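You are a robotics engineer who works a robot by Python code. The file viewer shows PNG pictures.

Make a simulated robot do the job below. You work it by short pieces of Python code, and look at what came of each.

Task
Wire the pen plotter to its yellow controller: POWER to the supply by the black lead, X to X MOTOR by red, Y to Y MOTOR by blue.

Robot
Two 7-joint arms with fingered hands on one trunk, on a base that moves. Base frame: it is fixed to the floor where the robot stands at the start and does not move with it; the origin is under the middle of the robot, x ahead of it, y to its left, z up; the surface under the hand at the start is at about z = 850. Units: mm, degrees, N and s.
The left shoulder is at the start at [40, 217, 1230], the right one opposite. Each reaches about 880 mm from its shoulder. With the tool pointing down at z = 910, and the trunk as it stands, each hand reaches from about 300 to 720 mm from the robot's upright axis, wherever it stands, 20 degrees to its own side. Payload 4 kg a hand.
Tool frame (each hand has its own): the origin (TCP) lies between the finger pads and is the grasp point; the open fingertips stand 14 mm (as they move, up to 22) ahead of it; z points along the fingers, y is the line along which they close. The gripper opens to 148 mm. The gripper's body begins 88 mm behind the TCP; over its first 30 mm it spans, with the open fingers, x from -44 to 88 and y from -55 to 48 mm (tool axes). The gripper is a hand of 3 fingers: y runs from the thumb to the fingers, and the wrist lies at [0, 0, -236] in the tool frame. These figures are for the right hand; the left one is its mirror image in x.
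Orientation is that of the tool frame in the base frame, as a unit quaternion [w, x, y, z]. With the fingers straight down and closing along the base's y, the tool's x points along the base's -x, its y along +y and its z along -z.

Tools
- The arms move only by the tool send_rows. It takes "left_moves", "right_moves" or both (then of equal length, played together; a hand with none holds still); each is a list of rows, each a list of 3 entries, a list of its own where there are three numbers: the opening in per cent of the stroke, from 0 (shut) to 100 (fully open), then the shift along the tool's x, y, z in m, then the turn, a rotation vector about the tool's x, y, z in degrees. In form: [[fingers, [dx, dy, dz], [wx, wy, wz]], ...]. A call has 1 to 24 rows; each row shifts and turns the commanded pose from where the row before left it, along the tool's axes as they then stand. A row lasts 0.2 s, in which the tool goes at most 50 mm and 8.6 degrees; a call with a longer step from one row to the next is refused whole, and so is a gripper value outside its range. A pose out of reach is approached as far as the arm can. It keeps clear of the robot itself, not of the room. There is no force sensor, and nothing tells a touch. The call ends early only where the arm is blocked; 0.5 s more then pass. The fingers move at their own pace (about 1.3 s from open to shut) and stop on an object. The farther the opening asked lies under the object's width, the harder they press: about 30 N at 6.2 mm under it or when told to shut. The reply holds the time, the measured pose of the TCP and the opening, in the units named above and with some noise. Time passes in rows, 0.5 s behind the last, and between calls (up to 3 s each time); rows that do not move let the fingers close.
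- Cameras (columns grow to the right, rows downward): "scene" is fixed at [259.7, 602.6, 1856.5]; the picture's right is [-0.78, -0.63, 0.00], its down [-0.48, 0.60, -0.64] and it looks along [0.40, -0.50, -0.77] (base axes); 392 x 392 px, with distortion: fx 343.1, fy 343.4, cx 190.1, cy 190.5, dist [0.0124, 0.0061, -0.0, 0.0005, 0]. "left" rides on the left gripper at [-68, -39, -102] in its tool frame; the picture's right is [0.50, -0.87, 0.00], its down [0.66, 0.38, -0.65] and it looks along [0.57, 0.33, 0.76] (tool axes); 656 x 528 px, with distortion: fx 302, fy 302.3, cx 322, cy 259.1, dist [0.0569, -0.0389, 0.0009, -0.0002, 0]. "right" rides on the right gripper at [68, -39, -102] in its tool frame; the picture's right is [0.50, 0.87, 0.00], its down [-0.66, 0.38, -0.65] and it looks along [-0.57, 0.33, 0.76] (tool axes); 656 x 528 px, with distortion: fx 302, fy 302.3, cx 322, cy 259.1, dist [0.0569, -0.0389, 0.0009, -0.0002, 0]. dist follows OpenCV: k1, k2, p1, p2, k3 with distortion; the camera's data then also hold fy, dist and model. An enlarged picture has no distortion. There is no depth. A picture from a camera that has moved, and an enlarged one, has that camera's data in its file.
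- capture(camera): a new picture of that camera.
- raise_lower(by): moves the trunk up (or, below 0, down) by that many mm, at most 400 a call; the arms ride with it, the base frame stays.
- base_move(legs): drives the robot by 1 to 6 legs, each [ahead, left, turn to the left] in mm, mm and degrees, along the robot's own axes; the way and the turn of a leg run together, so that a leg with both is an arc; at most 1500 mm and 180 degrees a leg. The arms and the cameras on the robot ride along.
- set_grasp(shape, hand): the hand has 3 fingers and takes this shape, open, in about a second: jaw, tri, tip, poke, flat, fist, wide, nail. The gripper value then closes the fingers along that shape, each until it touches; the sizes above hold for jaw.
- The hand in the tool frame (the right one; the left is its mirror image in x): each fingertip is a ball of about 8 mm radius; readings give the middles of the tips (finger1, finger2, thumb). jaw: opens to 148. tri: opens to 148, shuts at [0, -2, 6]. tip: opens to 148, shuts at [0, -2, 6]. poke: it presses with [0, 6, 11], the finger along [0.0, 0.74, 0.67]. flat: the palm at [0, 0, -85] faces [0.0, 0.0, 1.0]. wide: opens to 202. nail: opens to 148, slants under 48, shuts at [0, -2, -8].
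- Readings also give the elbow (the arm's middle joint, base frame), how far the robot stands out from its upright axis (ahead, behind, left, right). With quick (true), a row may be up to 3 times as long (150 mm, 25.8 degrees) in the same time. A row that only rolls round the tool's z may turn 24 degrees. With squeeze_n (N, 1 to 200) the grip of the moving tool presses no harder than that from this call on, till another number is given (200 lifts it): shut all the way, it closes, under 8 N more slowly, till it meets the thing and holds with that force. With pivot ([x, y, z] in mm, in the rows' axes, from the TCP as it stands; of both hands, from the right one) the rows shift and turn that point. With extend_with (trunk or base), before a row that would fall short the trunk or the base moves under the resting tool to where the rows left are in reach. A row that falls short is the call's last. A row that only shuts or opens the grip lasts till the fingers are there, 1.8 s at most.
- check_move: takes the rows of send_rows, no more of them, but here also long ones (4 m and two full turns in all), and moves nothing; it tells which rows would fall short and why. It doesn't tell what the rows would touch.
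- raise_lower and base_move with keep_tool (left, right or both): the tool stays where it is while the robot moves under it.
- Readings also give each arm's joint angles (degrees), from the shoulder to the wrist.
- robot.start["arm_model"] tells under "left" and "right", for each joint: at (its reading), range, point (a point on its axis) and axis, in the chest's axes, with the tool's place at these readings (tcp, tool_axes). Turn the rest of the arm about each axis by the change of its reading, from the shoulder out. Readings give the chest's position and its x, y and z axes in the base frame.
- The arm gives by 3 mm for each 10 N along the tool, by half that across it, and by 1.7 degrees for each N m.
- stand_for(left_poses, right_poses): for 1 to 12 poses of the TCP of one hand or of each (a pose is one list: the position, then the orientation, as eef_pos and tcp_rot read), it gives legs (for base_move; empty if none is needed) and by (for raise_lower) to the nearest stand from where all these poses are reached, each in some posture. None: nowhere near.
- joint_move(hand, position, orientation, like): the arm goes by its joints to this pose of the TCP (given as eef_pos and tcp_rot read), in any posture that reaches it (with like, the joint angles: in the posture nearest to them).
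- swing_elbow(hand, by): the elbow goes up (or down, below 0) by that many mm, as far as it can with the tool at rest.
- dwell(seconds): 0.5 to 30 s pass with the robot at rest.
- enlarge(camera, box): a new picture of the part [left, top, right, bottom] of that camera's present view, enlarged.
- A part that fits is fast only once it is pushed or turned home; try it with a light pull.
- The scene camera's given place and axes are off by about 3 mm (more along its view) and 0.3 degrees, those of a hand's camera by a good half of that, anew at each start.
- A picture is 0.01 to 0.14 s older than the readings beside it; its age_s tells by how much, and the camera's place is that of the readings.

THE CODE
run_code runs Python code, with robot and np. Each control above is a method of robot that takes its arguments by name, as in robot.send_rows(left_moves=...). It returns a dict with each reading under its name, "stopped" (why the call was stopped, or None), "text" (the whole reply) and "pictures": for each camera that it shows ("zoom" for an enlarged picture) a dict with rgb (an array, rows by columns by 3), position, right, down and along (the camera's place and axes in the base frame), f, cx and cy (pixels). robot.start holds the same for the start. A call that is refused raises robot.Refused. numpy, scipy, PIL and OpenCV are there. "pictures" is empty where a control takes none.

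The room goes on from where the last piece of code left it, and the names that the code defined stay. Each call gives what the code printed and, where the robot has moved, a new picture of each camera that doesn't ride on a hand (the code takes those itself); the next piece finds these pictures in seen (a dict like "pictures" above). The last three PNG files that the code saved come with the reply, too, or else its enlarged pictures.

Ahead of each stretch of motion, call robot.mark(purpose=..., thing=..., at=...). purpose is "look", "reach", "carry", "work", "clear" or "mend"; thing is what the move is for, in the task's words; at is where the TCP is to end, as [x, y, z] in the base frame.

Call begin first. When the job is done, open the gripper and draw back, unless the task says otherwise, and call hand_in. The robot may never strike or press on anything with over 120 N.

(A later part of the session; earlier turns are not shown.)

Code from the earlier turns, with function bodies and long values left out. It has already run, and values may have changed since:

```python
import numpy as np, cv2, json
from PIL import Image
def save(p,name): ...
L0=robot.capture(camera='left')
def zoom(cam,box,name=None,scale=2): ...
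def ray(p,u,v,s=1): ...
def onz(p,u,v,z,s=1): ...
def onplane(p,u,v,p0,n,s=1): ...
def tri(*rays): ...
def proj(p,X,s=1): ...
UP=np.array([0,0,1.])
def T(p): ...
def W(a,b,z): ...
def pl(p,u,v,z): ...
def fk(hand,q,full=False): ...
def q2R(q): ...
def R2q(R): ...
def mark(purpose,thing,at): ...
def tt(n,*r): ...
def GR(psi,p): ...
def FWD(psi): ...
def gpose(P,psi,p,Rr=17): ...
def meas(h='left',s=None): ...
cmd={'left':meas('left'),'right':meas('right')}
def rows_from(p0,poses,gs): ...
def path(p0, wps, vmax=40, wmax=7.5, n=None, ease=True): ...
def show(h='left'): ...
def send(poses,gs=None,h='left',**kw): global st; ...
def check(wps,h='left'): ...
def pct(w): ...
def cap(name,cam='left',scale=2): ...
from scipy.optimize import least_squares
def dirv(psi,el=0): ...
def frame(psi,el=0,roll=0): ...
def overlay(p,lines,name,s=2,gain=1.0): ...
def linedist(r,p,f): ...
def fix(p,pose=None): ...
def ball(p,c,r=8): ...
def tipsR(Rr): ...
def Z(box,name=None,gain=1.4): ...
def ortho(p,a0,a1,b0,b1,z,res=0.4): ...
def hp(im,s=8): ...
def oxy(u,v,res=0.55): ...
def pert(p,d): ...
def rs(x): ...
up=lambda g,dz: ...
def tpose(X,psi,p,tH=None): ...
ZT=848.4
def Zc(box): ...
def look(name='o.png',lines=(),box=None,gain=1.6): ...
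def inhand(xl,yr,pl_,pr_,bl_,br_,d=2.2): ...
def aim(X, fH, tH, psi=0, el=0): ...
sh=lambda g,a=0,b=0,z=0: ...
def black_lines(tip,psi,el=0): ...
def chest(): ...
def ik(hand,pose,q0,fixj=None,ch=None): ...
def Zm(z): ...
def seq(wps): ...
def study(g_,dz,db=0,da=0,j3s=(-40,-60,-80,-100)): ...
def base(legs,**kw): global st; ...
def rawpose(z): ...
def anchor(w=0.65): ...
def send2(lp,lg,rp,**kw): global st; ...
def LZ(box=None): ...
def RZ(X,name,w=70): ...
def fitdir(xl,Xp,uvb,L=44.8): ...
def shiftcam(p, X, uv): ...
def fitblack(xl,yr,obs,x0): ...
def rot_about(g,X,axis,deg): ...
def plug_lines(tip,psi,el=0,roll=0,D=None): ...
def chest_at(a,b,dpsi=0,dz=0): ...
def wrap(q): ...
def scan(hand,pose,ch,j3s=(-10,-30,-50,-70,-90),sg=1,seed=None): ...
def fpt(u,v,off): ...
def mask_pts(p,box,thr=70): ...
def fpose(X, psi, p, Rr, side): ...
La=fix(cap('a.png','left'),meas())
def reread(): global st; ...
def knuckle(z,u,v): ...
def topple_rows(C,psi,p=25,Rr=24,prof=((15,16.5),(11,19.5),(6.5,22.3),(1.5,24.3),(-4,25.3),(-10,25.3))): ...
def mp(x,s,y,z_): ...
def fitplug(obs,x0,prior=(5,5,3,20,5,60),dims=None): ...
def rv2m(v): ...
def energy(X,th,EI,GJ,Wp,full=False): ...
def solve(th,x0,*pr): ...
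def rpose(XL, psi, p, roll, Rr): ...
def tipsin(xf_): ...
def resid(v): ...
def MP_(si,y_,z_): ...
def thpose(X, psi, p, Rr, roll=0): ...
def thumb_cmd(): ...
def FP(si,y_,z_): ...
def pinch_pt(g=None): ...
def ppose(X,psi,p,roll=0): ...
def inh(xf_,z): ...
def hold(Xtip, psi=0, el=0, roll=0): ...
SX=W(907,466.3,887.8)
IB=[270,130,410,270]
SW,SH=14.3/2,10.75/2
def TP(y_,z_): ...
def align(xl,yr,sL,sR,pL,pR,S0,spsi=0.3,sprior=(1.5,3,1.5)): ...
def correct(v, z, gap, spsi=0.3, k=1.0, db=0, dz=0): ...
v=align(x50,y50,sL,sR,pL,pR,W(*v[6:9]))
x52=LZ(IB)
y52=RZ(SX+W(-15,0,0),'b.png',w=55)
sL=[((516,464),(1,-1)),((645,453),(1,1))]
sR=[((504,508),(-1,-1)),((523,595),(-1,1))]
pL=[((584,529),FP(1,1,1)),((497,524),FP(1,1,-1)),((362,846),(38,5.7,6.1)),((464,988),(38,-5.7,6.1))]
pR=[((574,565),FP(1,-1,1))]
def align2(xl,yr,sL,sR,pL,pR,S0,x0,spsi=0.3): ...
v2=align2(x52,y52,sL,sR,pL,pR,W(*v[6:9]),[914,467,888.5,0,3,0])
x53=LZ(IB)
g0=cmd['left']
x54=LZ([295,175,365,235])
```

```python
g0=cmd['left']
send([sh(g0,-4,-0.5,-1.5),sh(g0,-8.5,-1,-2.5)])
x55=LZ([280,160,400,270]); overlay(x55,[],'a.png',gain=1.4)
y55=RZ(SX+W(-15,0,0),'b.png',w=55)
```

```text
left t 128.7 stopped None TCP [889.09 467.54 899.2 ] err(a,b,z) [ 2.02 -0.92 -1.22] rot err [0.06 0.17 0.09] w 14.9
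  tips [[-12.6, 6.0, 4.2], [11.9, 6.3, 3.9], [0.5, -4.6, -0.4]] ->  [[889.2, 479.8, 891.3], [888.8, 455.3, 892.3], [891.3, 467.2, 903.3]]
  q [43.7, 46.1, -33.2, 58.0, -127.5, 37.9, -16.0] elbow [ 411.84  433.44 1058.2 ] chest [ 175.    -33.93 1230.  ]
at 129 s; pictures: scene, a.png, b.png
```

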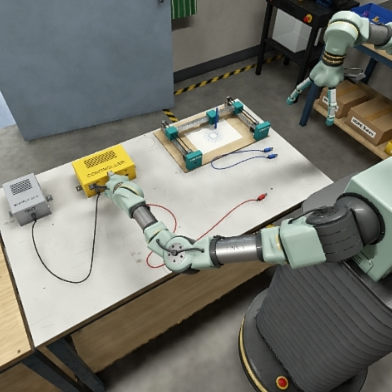

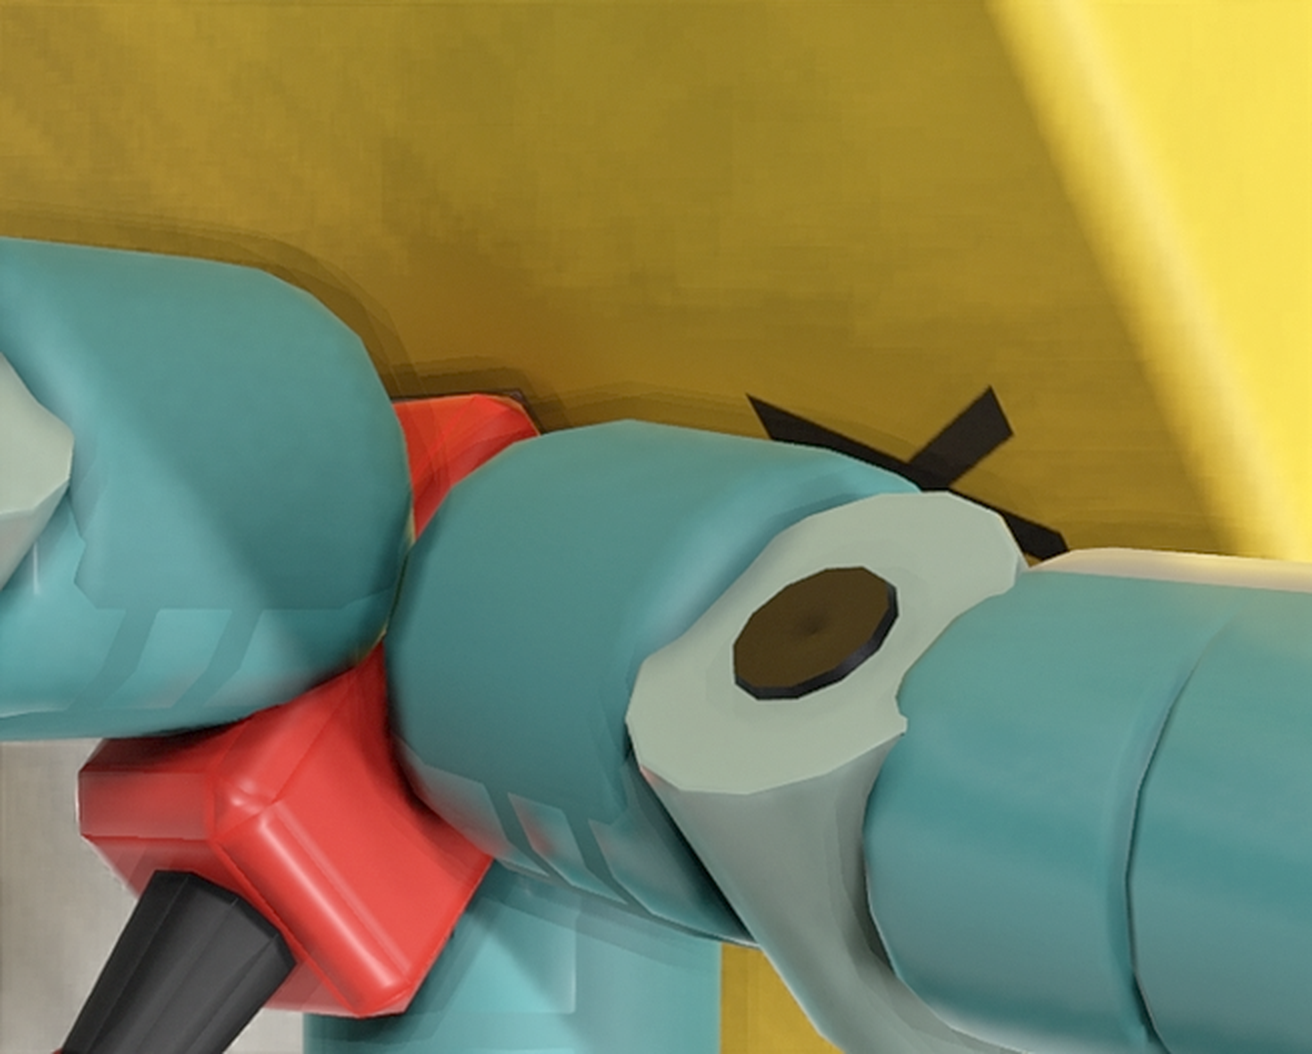

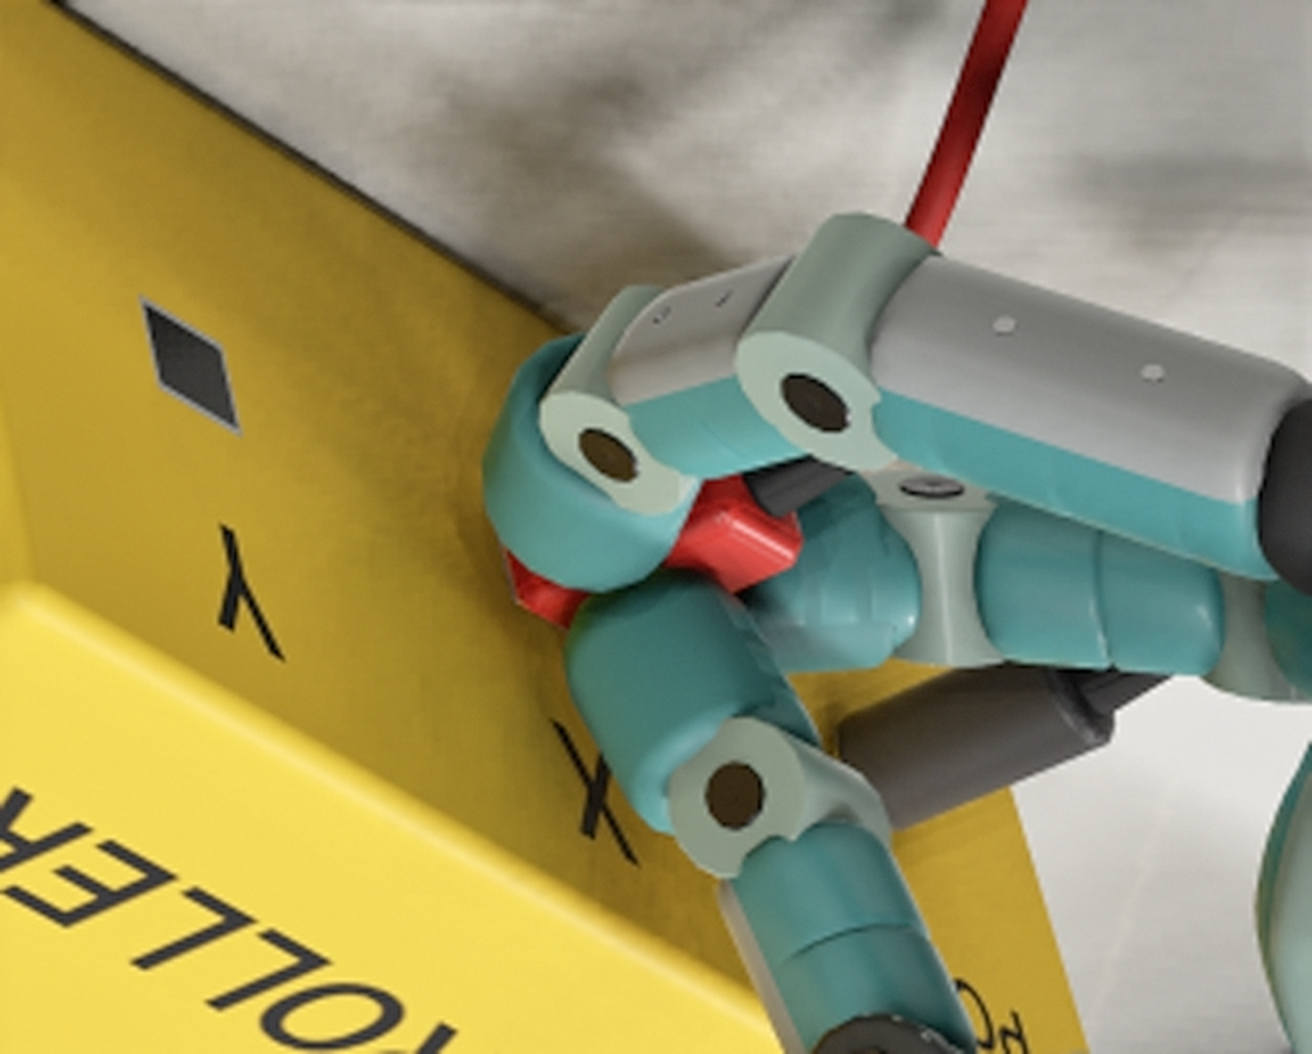

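```python
g0=cmd['left']
ps=[sh(g0,0,0,0),sh(g0,-7,0,7),sh(g0,-22,-3,24),sh(g0,-42,-12,46)]
mark('clear','red lead at X',ps[-1][0])
send(ps,[pct(20),pct(25),pct(25),pct(25)],squeeze_n=8)
anchor()
x56=cap('a.png','left')
sc=cap('b.png','scene',scale=3)
Image.fromarray(L0['rgb']).resize((1312,1056),Image.LANCZOS).save('c.png')
```

```text
left t 130.6 stopped None TCP [845.74 454.72 945.2 ] err(a,b,z) [ 0.66 -1.73 -1.22] rot err [ 0.17 -0.03  0.16] w 25.1
  tips [[-17.9, 10.0, 6.6], [17.8, 9.9, 6.4], [-0.1, -18.9, 6.0]] ->  [[845.7, 472.1, 932.4], [845.6, 436.4, 934.2], [861.2, 455.4, 957.6]]
  q [37.2, 54.9, -31.0, 78.7, -138.8, 45.2, 0.7] elbow [ 368.02  470.38 1069.6 ] chest [ 173.97  -33.46 1230.6 ]
Traceback (most recent call last):
  File "code140", line 8, in <module>
    Image.fromarray(L0['rgb']).resize((1312,1056),Image.LANCZOS).save('c.png')
                    ~~^^^^^^^
KeyError: 'rgb'
at 131 s; pictures: scene, a.png, b.png
```

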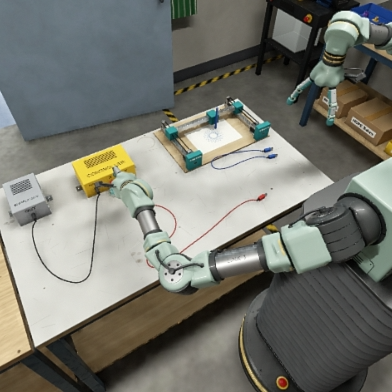

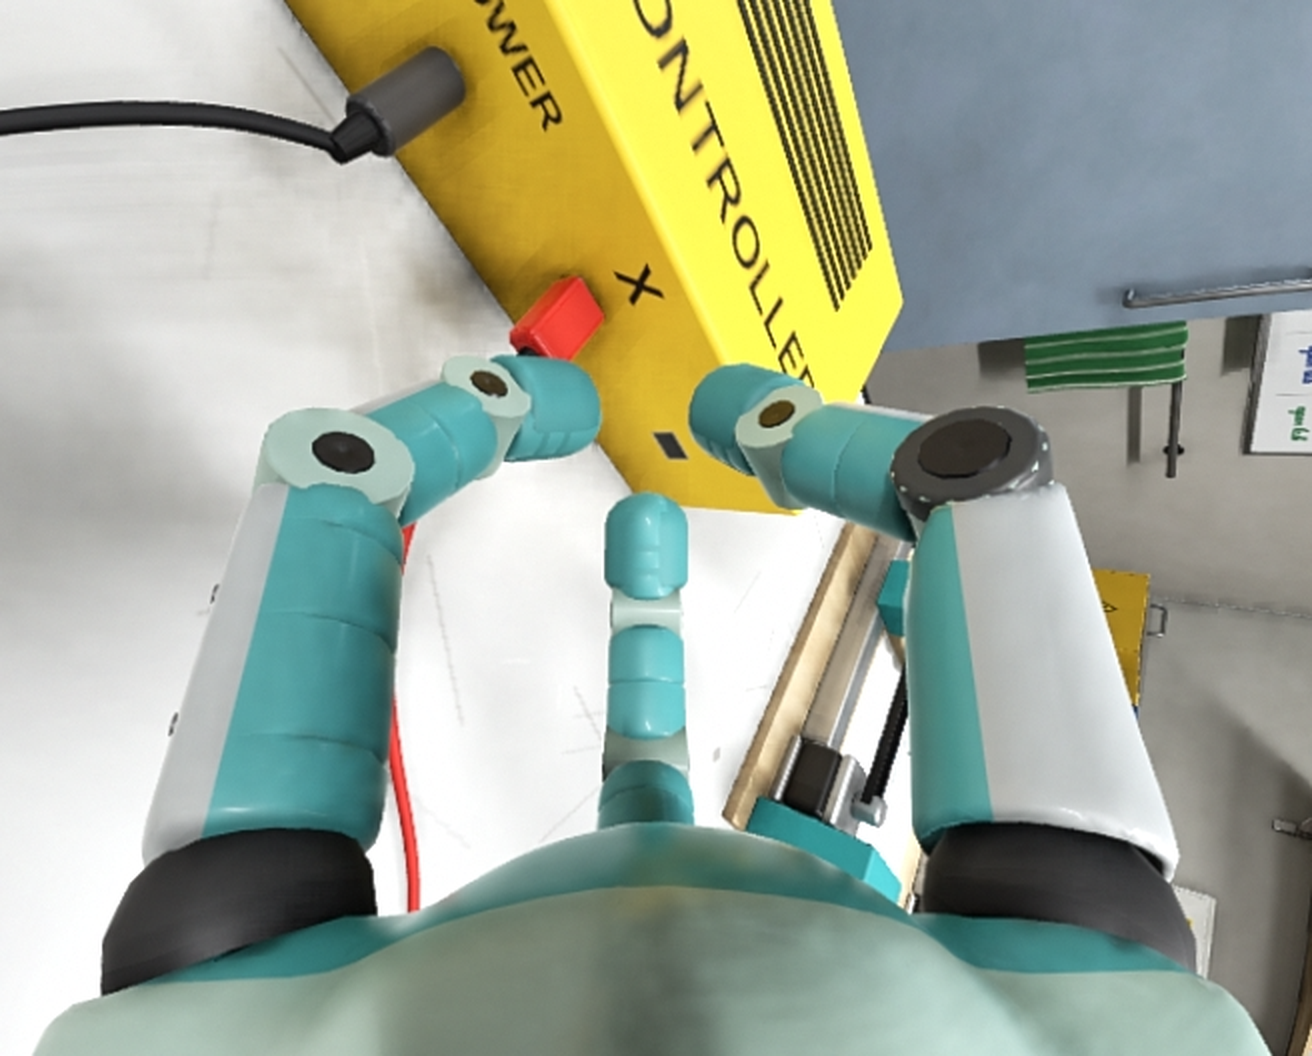

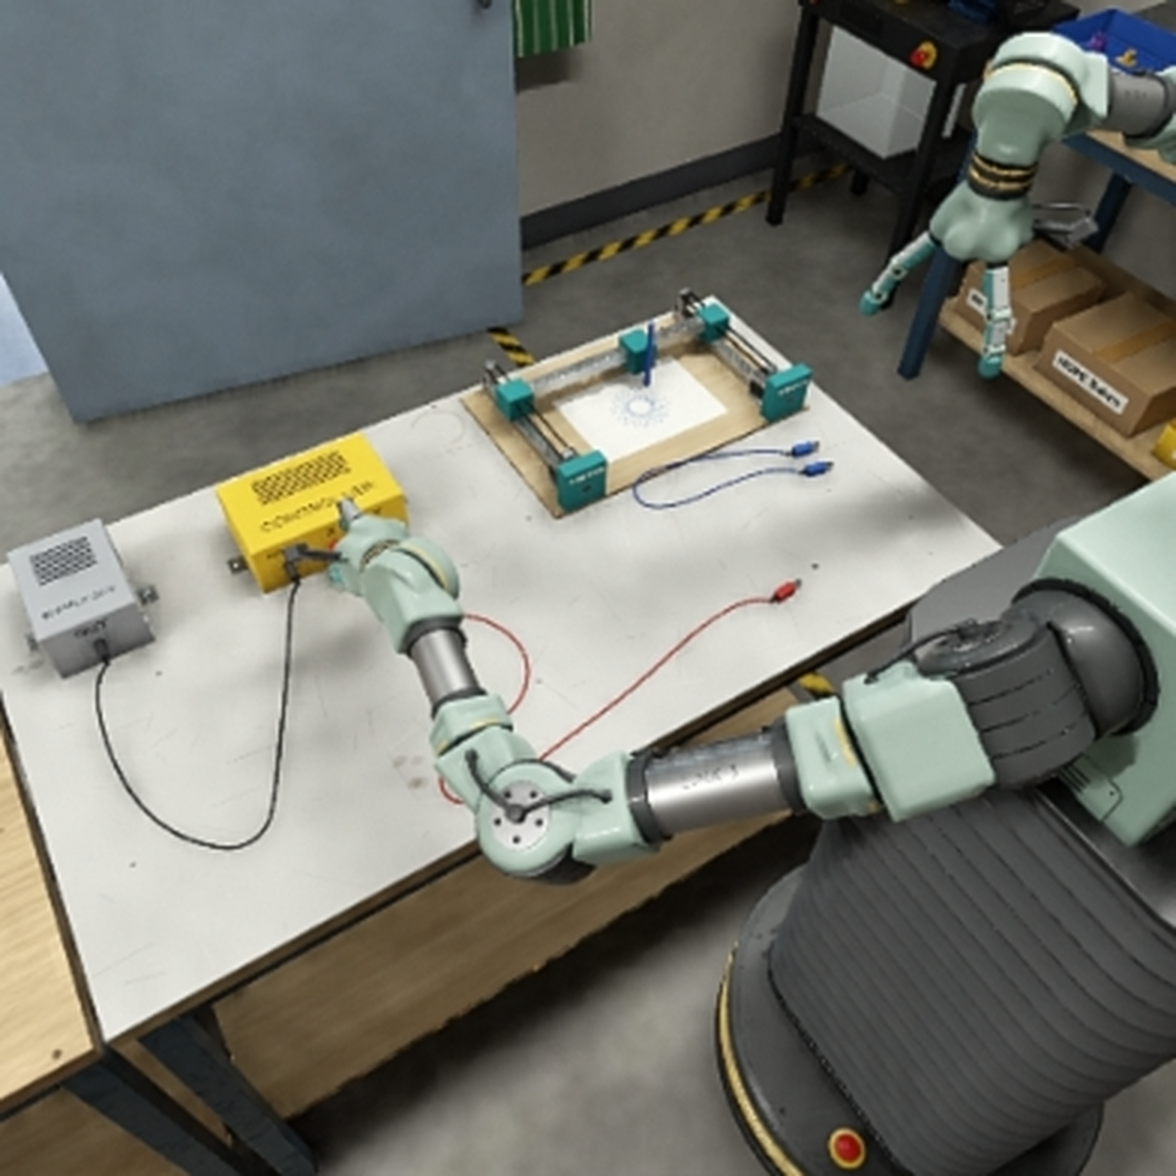

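```python
print(type(L0),list(L0.keys())[:5], robot.start['pictures'].keys())
def floorgrid(p,name):
    L=[]
    for a_ in range(-200,1001,200): L.append(np.array([W(a_,b_,0) for b_ in np.linspace(-1300,-300,30)]))
    for b_ in range(-1300,-299,200): L.append(np.array([W(a_,b_,0) for a_ in np.linspace(-200,1000,30)]))
    L2=[]
    for q in L:
        d=q-p['position']; zz=d@p['along']; ok=(zz>0.55*np.linalg.norm(d,axis=1))
        if ok.sum()>1: L2.append(q[ok])
    overlay(p,L2,name)
pl0=L0['pictures']['left'] if 'pictures' in L0 else robot.start['pictures']['left']
floorgrid(pl0,'a.png'); floorgrid(La,'b.png')
SXM=W(835,-200,886.5)
def ins_pose(S,p_,depth=0): return ppose(S+W(depth-33.5,0,2),0,p_)
for s_ in [(170,-520),(170,-620),(260,-620),(260,-680)]:
    ch=chest_at(*s_); print('stand',s_)
    for nm,g_ in [('XM41',ins_pose(SXM,41,-15)),('XM55',ins_pose(SXM,55,13)),('roll',thpose(W(560,15,867),-85,-8,20)),('pinch',ppose(W(615,30,861),-75,22))]:
        print(' ',nm,scan('left',g_,ch,(-35,-55,-75)).replace('\n    ',' | '))
```

```text
<class 'dict'> ['stopped', 'text', 'taken', 'pictures'] dict_keys(['scene', 'right', 'left'])
stand (170, -520)
  XM41 X[36, 43, -35, 100, -172, 84, 10] e[393, -69, 1018] | X[47, 50, -55, 100, -165, 75, 26] e[405, -39, 1071] | [60, 54, -75, 100, -161, 66, 39] e[419, -26, 1117]
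  XM55 X[31, 42, -35, 99, -179, 64, 23] e[375, -72, 1000] | X[41, 50, -55, 99, -178, 59, 40] e[392, -42, 1051] | X[54, 53, -75, 99, -179, 55, 56] e[410, -29, 1096]
  roll [28, 74, -35, 95, -146, 107, -104] e[286, 42, 1139] | [42, 78, -55, 95, -138, 99, -98] e[292, 47, 1167] | [58, 79, -75, 95, -133, 93, -94] e[297, 49, 1187]
  pinch [38, 66, -35, 62, -119, 103, -122] e[330, 23, 1117] | [48, 70, -55, 62, -105, 94, -118] e[332, 30, 1144] | [60, 72, -75, 62, -94, 87, -117] e[337, 33, 1166]
stand (170, -620)
  XM41 [36, 53, -35, 91, -155, 69, 6] e[366, -122, 1057] | [47, 59, -55, 91, -149, 60, 19] e[373, -103, 1101] | [60, 62, -75, 91, -145, 52, 29] e[383, -95, 1139]
  XM55 [31, 52, -35, 90, -160, 48, 20] e[352, -126, 1040] | [41, 58, -55, 90, -162, 42, 37] e[363, -106, 1084] | X[54, 61, -75, 90, -166, 37, 53] e[377, -97, 1120]
  roll [31, 74, -35, 75, -141, 101, -121] e[290, -57, 1146] | [44, 78, -55, 75, -132, 93, -116] e[294, -53, 1170] | [59, 79, -75, 75, -126, 88, -113] e[298, -51, 1188]
  pinch J3 -35: - | J3 -55: - | J3 -75: -
stand (260, -620)
  XM41 [23, 67, -35, 111, -156, 64, 23] e[385, -75, 1094] | [37, 72, -55, 111, -155, 57, 34] e[396, -65, 1132] | [53, 74, -75, 111, -155, 53, 42] e[407, -61, 1160]
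  XM55 X[17, 65, -35, 109, -171, 47, 41] e[373, -79, 1078] | X[31, 70, -55, 109, -176, 44, 55] e[389, -68, 1115] | X[46, 73, -75, 109, 179, 42, 67] e[404, -64, 1143]
  roll [4, 96, -35, 91, -113, 70, -102] e[324, -39, 1251] | [27, 94, -55, 91, -117, 74, -104] e[316, -38, 1238] | [49, 93, -75, 91, -119, 76, -105] e[312, -38, 1231]
  pinch [30, 75, -35, 50, -108, 103, -142] e[377, -56, 1146] | [41, 78, -55, 50, -97, 97, -140] e[381, -53, 1164] | X[-106, 143, -75, 50, 60, 123, 153] e[559, -160, 1148]
stand (260, -680)
  XM41 [22, 72, -35, 103, -143, 53, 18] e[370, -121, 1122] | [36, 76, -55, 103, -143, 46, 27] e[379, -115, 1152] | [52, 78, -75, 103, -143, 42, 34] e[387, -113, 1174]
  XM55 [16, 71, -35, 101, -159, 34, 39] e[362, -125, 1106] | X[30, 75, -55, 101, -167, 31, 54] e[375, -118, 1137] | X[46, 77, -75, 101, -174, 29, 67] e[387, -116, 1158]
  roll [9, 91, -35, 76, -112, 75, -119] e[326, -99, 1223] | [29, 91, -55, 76, -113, 76, -119] e[325, -98, 1221] | [50, 90, -75, 76, -113, 76, -119] e[325, -98, 1220]
  pinch J3 -35: - | J3 -55: - | J3 -75: -
at 131 s; pictures: a.png, b.png
```

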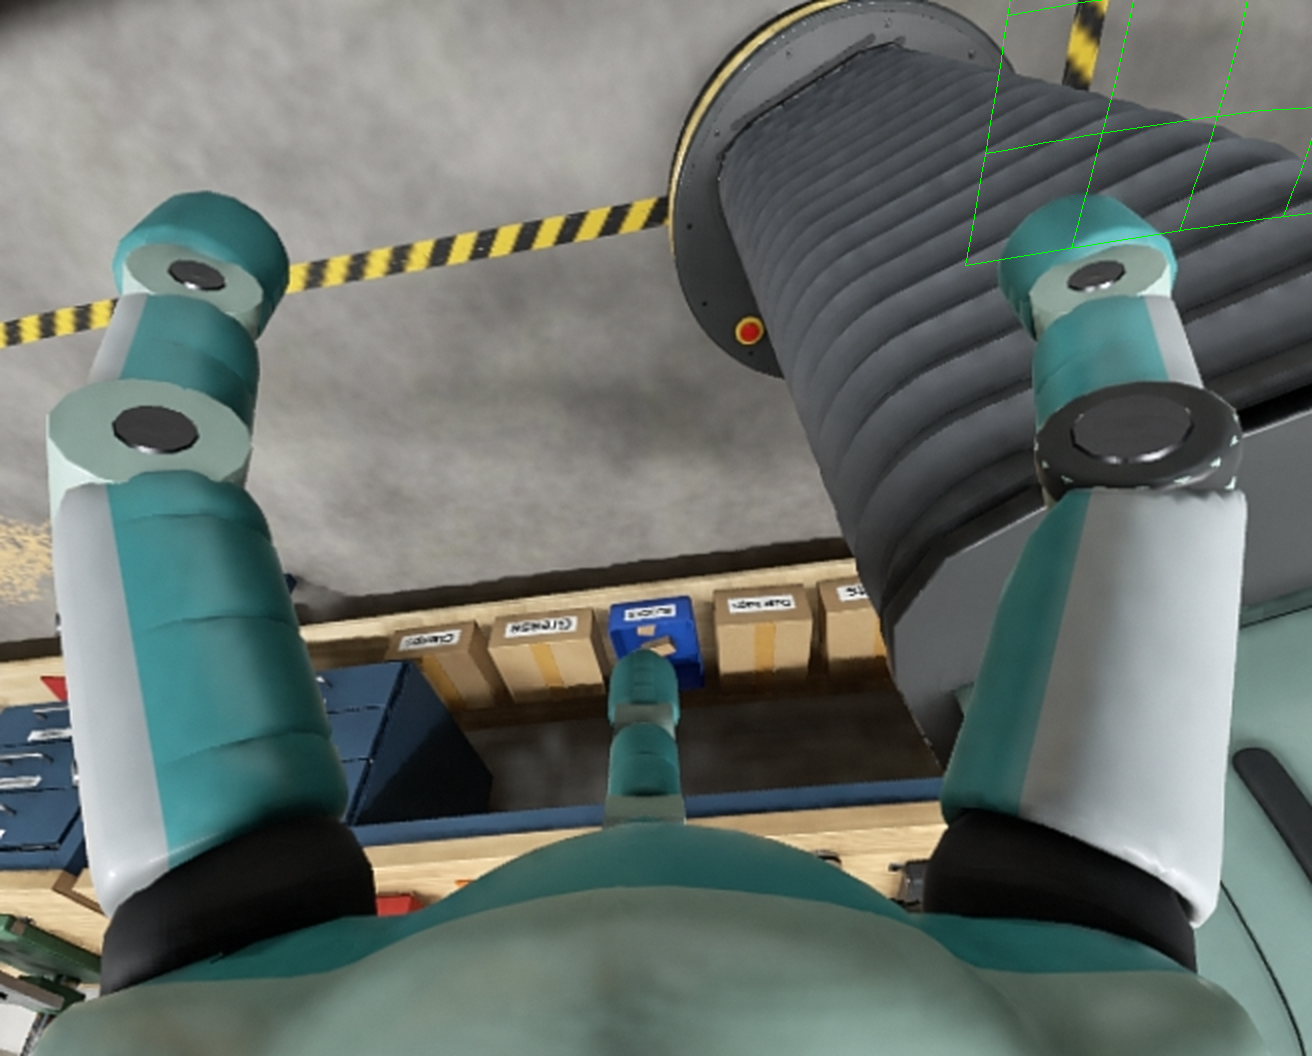

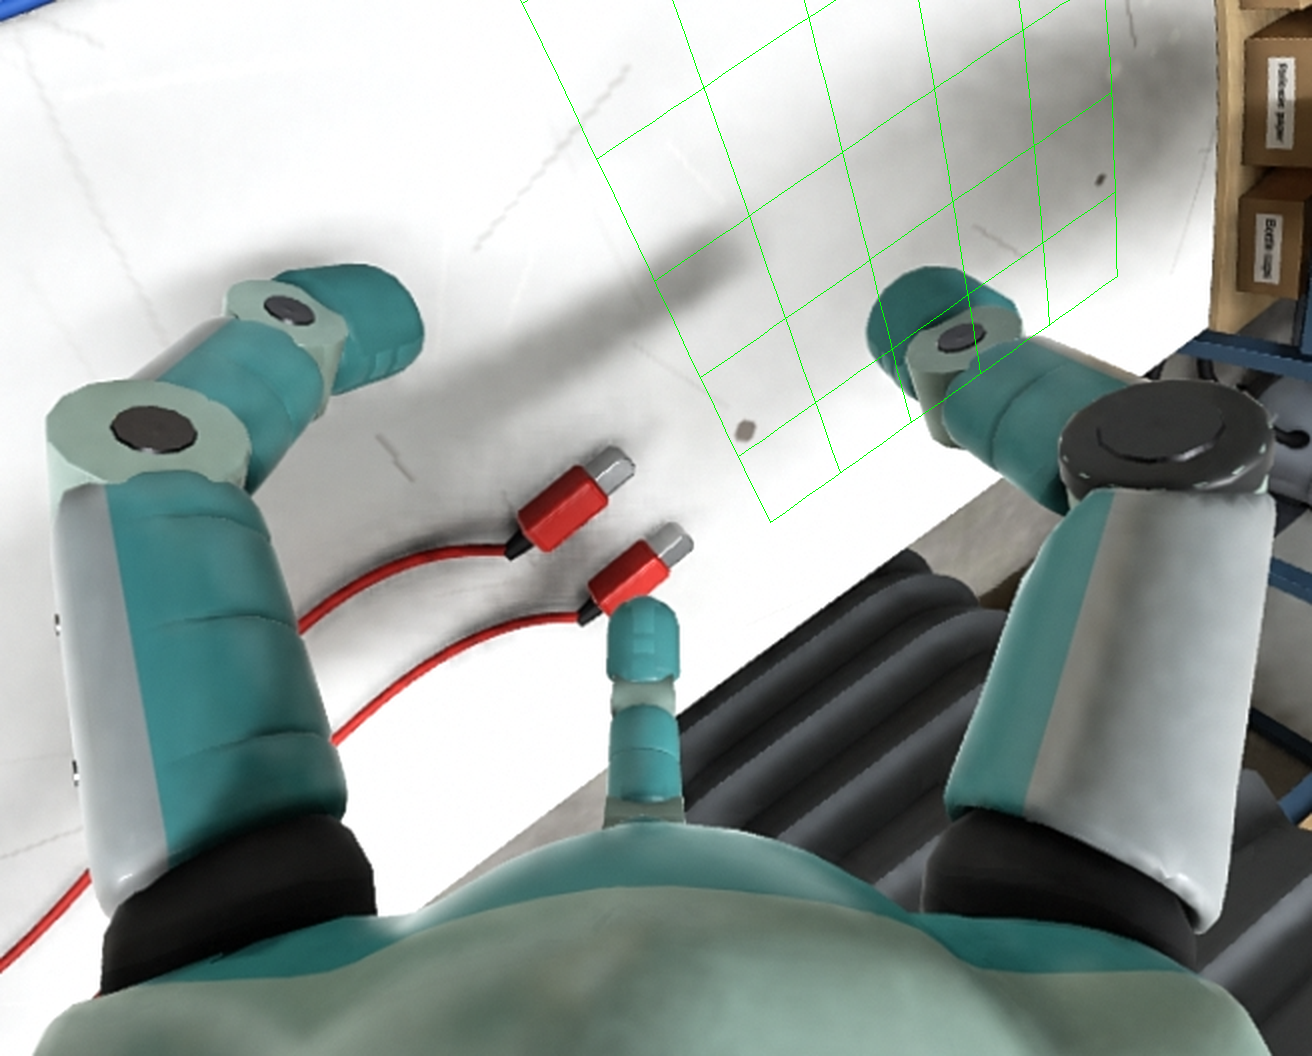

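```python
for nm in ['L1','L2','L3','L5','L11','L12','R1','R2','R3']:
    o=globals().get(nm)
    if isinstance(o,dict):
        p=o if 'rgb' in o else list(o['pictures'].values())[0]
        pts=np.array([W(a_,b_,0) for a_ in (-100,150,400) for b_ in (-500,-750,-950)])
        uv=proj(p,pts); d=pts-p['position']; ok=(d@p['along']>0.5*np.linalg.norm(d,axis=1))&(uv[:,0]>0)&(uv[:,0]<656)&(uv[:,1]>0)&(uv[:,1]<420)
        print(nm,T(p['position']).round(),ok.astype(int))
for s_ in [(60,-520),(60,-580),(110,-600),(110,-640),(170,-660)]:
    ch=chest_at(*s_); print('stand',s_,scan('left',ins_pose(SXM,55,13),ch,(-20,-35,-55)).replace('\n    ',' | '))
for s_ in [(170,-400),(110,-400),(110,-440)]:
    ch=chest_at(*s_); print('stand',s_)
    for nm,g_ in [('roll',thpose(W(560,15,867),-85,-8,20)),('pinch',ppose(W(615,30,861),-75,22)),('lift',ppose(W(625,25,890),-65,42)),('turned',ppose(W(700,10,920),-25,41))]:
        print(' ',nm,scan('left',g_,ch,(-45,-70)).replace('\n    ',' | '))
```

```text
L1 [ 573.  510. 1278.] [0 0 0 0 0 0 0 0 0]
L2 [ 688.  603. 1048.] [1 1 1 1 1 1 1 1 1]
L3 [701. 566. 977.] [1 1 1 1 1 1 1 1 1]
L5 [699. 565. 957.] [1 1 1 1 1 1 1 1 1]
L11 [ 789.  824. 1001.] [0 0 0 0 0 0 0 0 0]
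L12 [ 705.  553. 1054.] [1 1 1 1 1 1 1 1 1]
R1 [ 534.  208. 1293.] [0 0 0 0 0 0 0 0 0]
R2 [ 537.  210. 1291.] [0 0 0 0 0 0 0 0 0]
R3 [ 536.  -99. 1292.] [0 0 0 0 0 0 0 0 0]
stand (60, -520) X[41, 23, -20, 68, -174, 57, -4] e[346, -172, 994] | X[45, 29, -35, 68, -169, 53, 10] e[349, -140, 1018] | X[53, 36, -55, 68, -164, 47, 27] e[357, -112, 1056]
stand (60, -580) [43, 28, -20, 63, -163, 52, -9] e[343, -202, 1011] | [46, 34, -35, 63, -157, 47, 3] e[343, -175, 1034] | [53, 40, -55, 63, -152, 39, 19] e[349, -151, 1068]
stand (110, -600) [35, 36, -20, 77, -163, 55, -4] e[345, -180, 997] | [39, 42, -35, 77, -159, 49, 10] e[346, -151, 1029] | [48, 49, -55, 77, -157, 41, 27] e[354, -127, 1070]
stand (110, -640) [36, 39, -20, 72, -154, 51, -9] e[343, -204, 1011] | [40, 45, -35, 72, -150, 44, 4] e[343, -178, 1040] | [49, 51, -55, 72, -147, 36, 20] e[349, -157, 1078]
stand (170, -660) [26, 48, -20, 85, -153, 50, 1] e[343, -178, 1017] | [31, 55, -35, 85, -151, 42, 15] e[346, -154, 1053] | [42, 61, -55, 85, -152, 35, 31] e[356, -138, 1094]
stand (170, -400)
  roll [36, 67, -45, 112, -155, 119, -89] e[322, 145, 1115] | [55, 72, -70, 112, -144, 106, -78] e[332, 154, 1158]
  pinch [37, 69, -45, 89, -113, 88, -91] e[319, 149, 1123] | [55, 73, -70, 89, -101, 77, -88] e[327, 156, 1160]
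  lift [32, 75, -45, 85, -80, 70, -95] e[289, 163, 1144] | [50, 78, -70, 85, -69, 64, -97] e[297, 167, 1171]
  turned [35, 74, -45, 103, -117, 50, -15] e[298, 160, 1142] | [54, 77, -70, 103, -113, 42, -10] e[306, 165, 1174]
stand (110, -400)
  roll [43, 59, -45, 99, -162, 125, -99] e[307, 117, 1093] | [59, 64, -70, 99, -145, 109, -86] e[316, 131, 1144]
  pinch [46, 59, -45, 74, -121, 97, -100] e[314, 117, 1102] | [60, 63, -70, 74, -104, 84, -95] e[320, 128, 1144]
  lift [42, 64, -45, 71, -91, 82, -99] e[284, 136, 1113] | [56, 68, -70, 71, -75, 72, -100] e[291, 144, 1149]
  turned [43, 64, -45, 90, -119, 59, -25] e[289, 134, 1113] | [59, 68, -70, 90, -109, 47, -19] e[295, 144, 1156]
stand (110, -440)
  roll [43, 62, -45, 94, -158, 119, -102] e[295, 88, 1105] | [59, 66, -70, 94, -142, 105, -91] e[303, 99, 1152]
  pinch [48, 59, -45, 66, -120, 100, -108] e[317, 78, 1108] | [61, 63, -70, 66, -103, 87, -104] e[321, 88, 1146]
  lift [44, 63, -45, 60, -92, 89, -109] e[293, 93, 1116] | [57, 67, -70, 60, -75, 80, -110] e[298, 101, 1148]
  turned [43, 65, -45, 83, -111, 58, -34] e[284, 99, 1120] | [59, 69, -70, 83, -100, 47, -31] e[289, 107, 1160]
at 131 s; pictures: none, as the robot has not moved
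```

```python
psi=-84; l=np.cross(UP,FWD(psi)); C0=W(579,-15,ZT)-30*FWD(psi); RT=20.3
gHov=thpose(C0-19*l+UP*62,psi,-5,RT); DB=385
w1=(W(790,440,975),GR(-15,46)); w2=(W(640,420,965),GR(-60,16))
ps=path(cmd['left'],[w1,w2,sh(gHov,0,DB,0)],vmax=46,wmax=8); print(len(ps),T(gHov[0]))
check(ps)
```

```text
16 [554.91  32.44 918.15]
every row is in reach
left fingertips at the last pose, as now bent (base frame): [[686.0, 203.0, 914.0], [651.0, 212.0, 914.0], [661.0, 179.0, 912.0]]
at 131 s; pictures: scene
```

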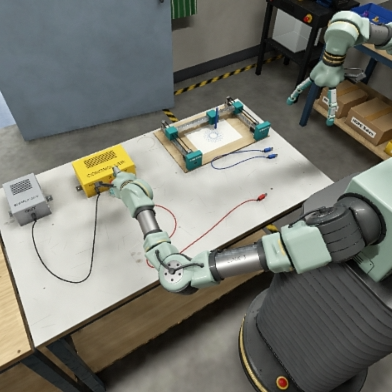

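```python
mark('reach','red lead, second plug',gHov[0])
send(ps)
base([[0,-DB,-0.2]])
x57=cap('a.png','left'); x57z=LZ([200,120,400,300]); overlay(x57z,[],'b.png',gain=1.2)
y57=cap('c.png','right')
```

```text
left t 135.1 stopped None TCP [553.92 417.47 920.1 ] err(a,b,z) [-0.98  0.02  1.95] rot err [-0.21  0.24  0.03] w 25.4
  tips [[-17.9, 10.0, 6.6], [16.5, 9.9, 6.0], [-0.1, -18.9, 6.0]] ->  [[570.6, 429.8, 914.3], [536.4, 426.0, 915.0], [555.9, 399.2, 912.5]]
  q [58.7, 77.0, -67.2, 112.7, -137.2, 107.4, -83.1] elbow [ 307.99  528.51 1185.7 ] chest [ 173.49  -33.31 1230.6 ]
stopped None base [ 165.4  -418.07    0.  ] -21.0
left t 137.7 stopped None TCP [554.65  35.67 918.  ] err(a,b,z) [0. 0. 0.] rot err [0. 0. 0.] w 25.4
  tips [[-17.9, 10.0, 6.6], [16.5, 9.9, 6.0], [-0.1, -18.9, 6.0]] ->  [[571.4, 48.0, 912.2], [537.2, 44.3, 912.9], [556.6, 17.4, 910.5]]
  q [58.6, 77.0, -67.2, 112.7, -137.2, 107.3, -83.1] elbow [ 309.51  149.46 1184.9 ] chest [ 171.86 -413.64 1229.8 ]
at 138 s; pictures: scene, a.png, b.png, c.png
```

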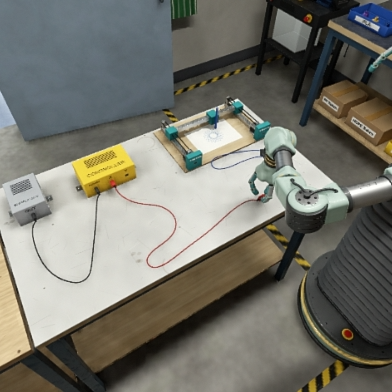

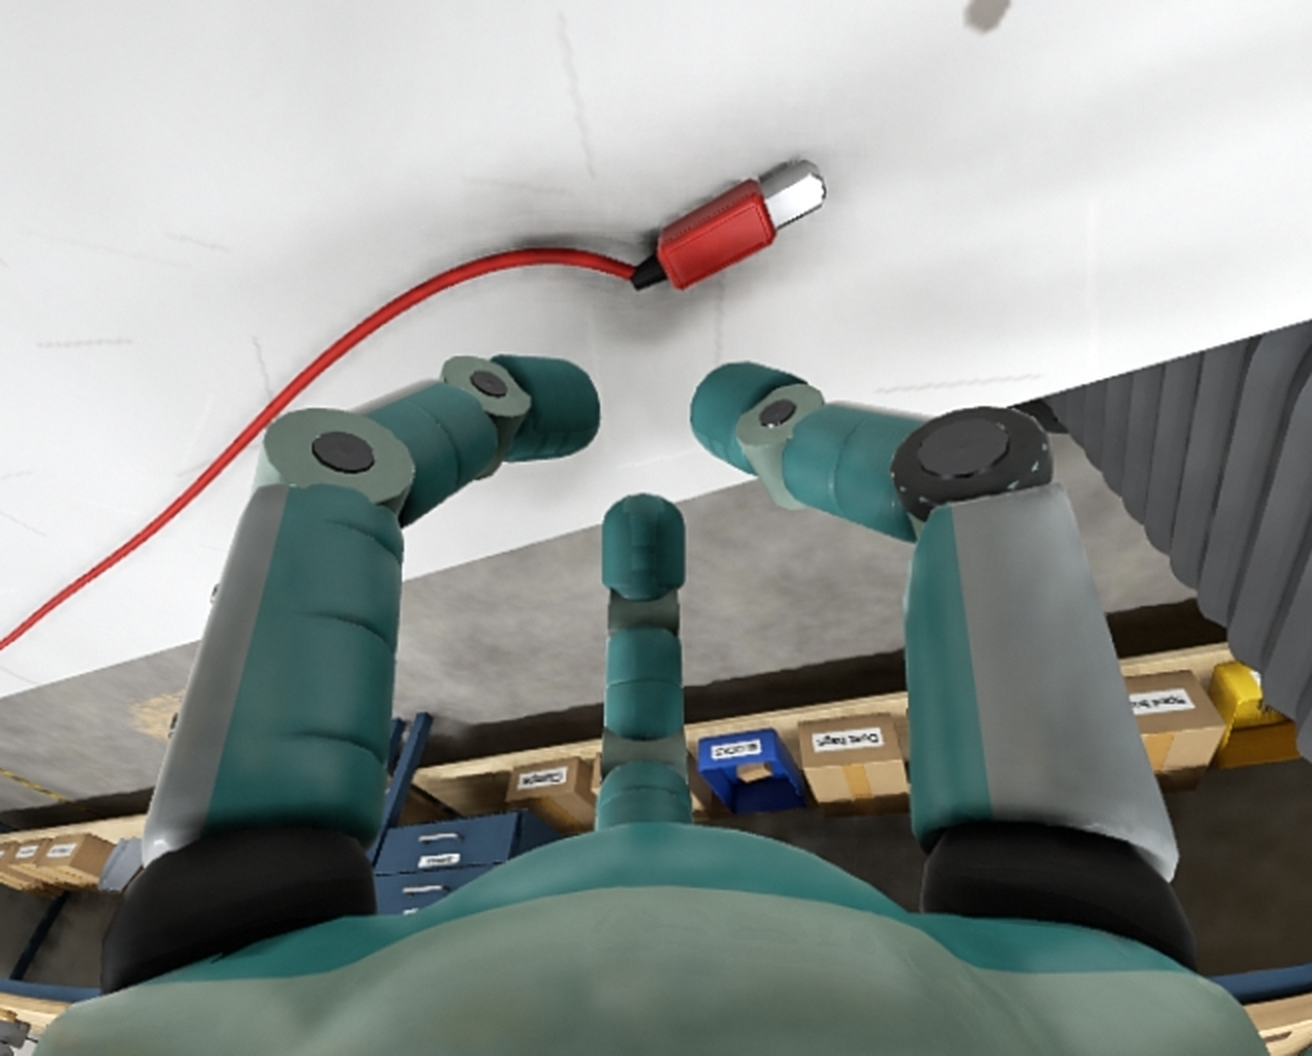

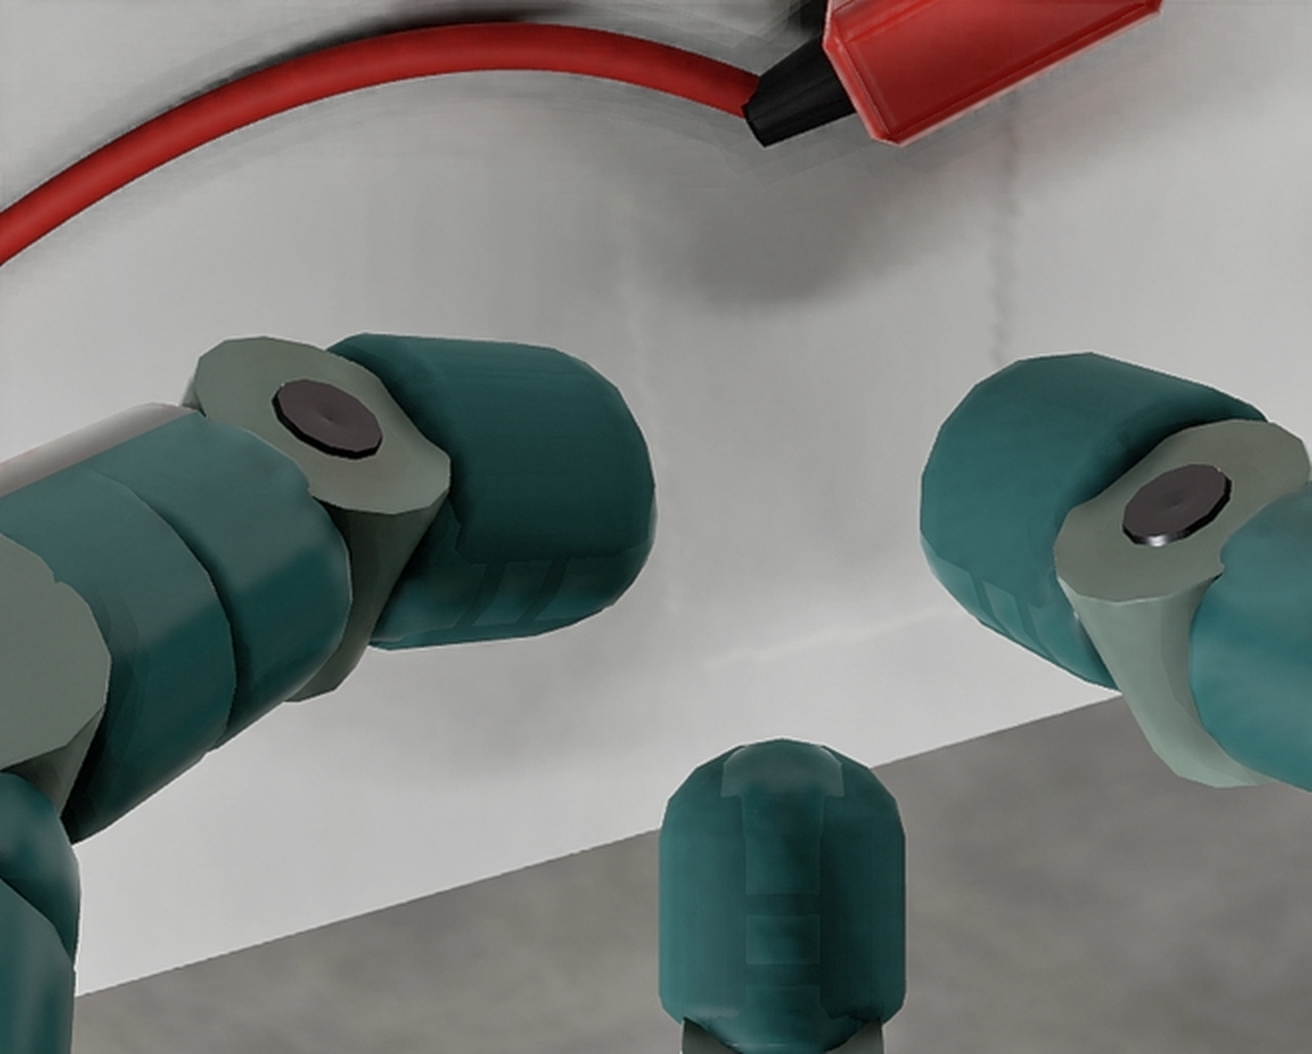

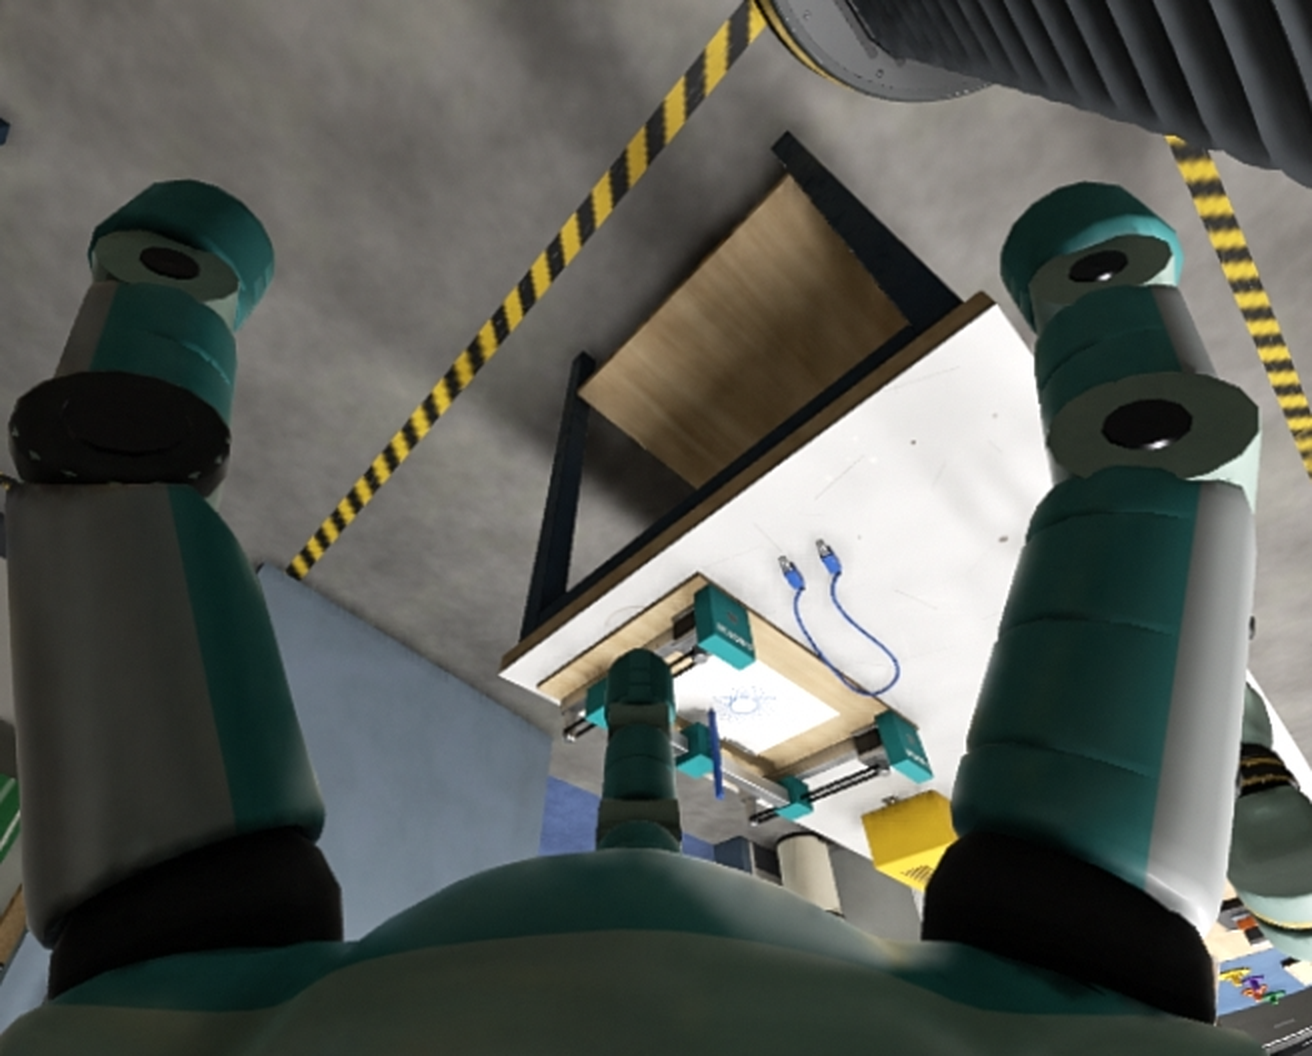

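```python
x58=LZ([305,65,425,160]); overlay(x58,[],'a.png',gain=1.2)
```

```text
at 138 s; pictures: a.png
```

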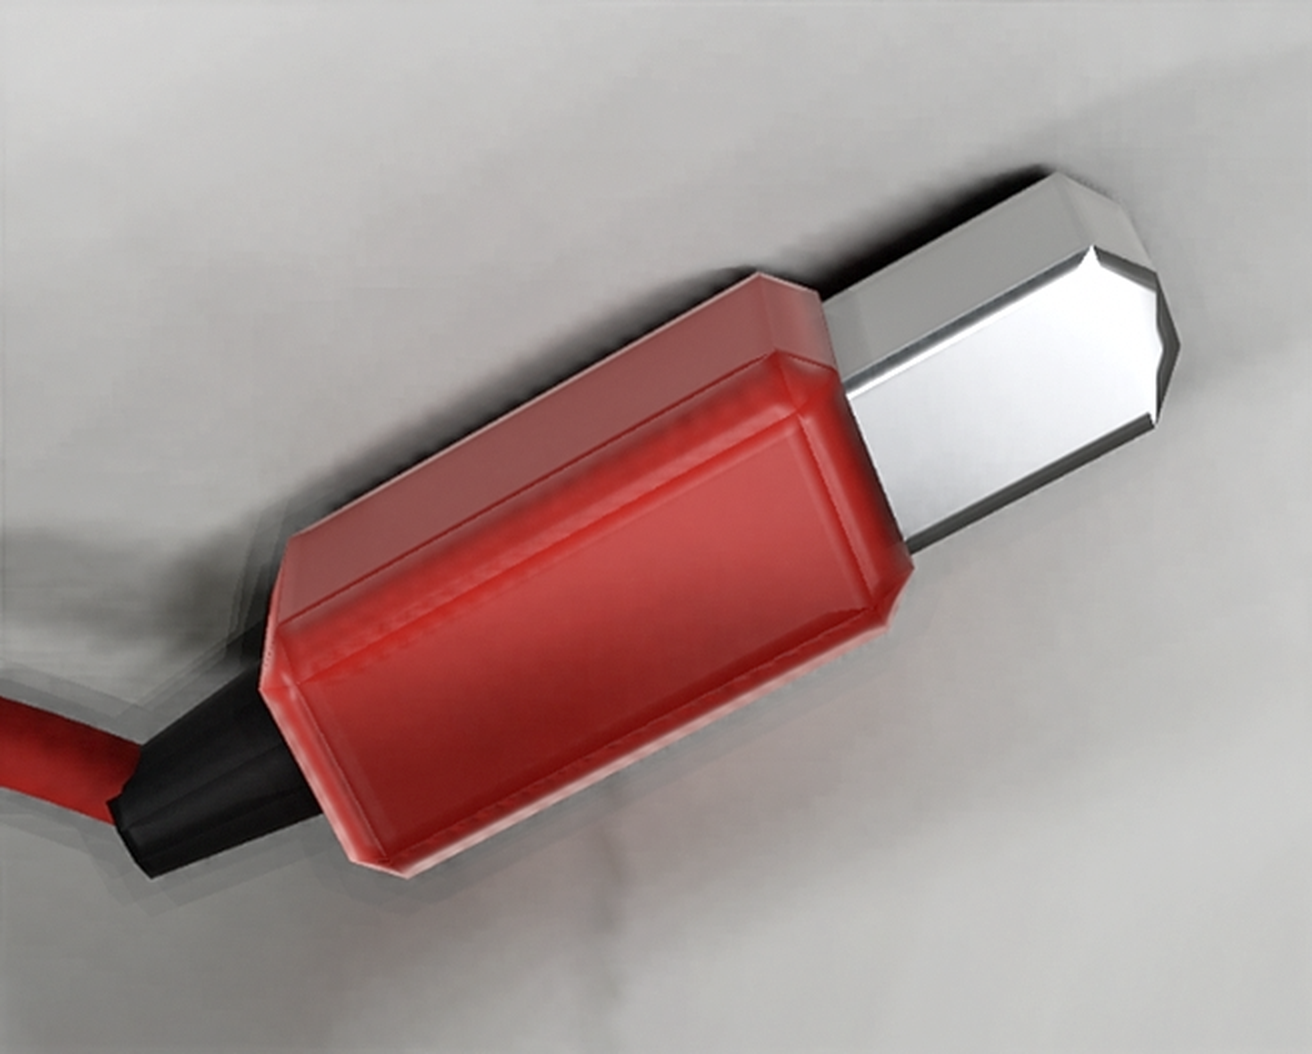

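```python
ob=[(x58,(1093,246),MP_(0,1,1)),(x58,(1157,425),MP_(0,-1,1)),(x58,(1057,172),MP_(0,1,-1)),(x58,(845,392),MP_(1,1,1)),(x58,(910,553),MP_(1,-1,1)),(x58,(142,812),MP_(2,0,0))]
xf_=fitplug(ob,[579,-15,ZT+7.5,-84,0,0],prior=(5,5,0.2,20,0.3,1))
def roll_rows(xf_,prof,s_=30):
    psi=xf_[3]; l=np.cross(UP,FWD(psi)); C0=W(xf_[0],xf_[1],ZT)-s_*FWD(psi)
    return [thpose(C0+x*l+UP*h,psi,p_,RT) for x,h,p_ in prof]
anchor()
prof=[(-19.5,50,-6),(-19.5,32,-7),(-18.5,20,-8),(-15,17,-8),(-11,21,-7),(-6.5,25,-5),(-2,28,-3),(1.5,29,-1)]
ps=roll_rows(xf_,prof)
mark('work','red lead, second plug',ps[-1][0])
send(ps)
TB=[255,105,435,265]
x59=LZ(TB); overlay(x59,[],'a.png',gain=1.3)
```

```text
fit [577.8 -15.1 855.6 -84.6   0.6   0.6] res px [ 2.  3. -1.  1.  5. -2. -0. -7.  2. -0. -9.  8.]
left t 139.7 stopped None TCP [574.85  33.58 885.5 ] err(a,b,z) [ 0.21 -1.4   1.75] rot err [0.26 0.08 0.08] w 25.4
  tips [[-17.9, 10.0, 6.6], [16.5, 9.9, 6.0], [-0.1, -18.9, 6.0]] ->  [[591.7, 45.4, 879.1], [557.5, 42.0, 879.7], [576.7, 14.9, 879.1]]
  q [54.6, 74.2, -66.5, 105.7, -133.5, 99.5, -84.3] elbow [ 320.84  143.11 1170.3 ] chest [ 171.47 -416.88 1230.7 ]
at 140 s; pictures: scene, a.png
```

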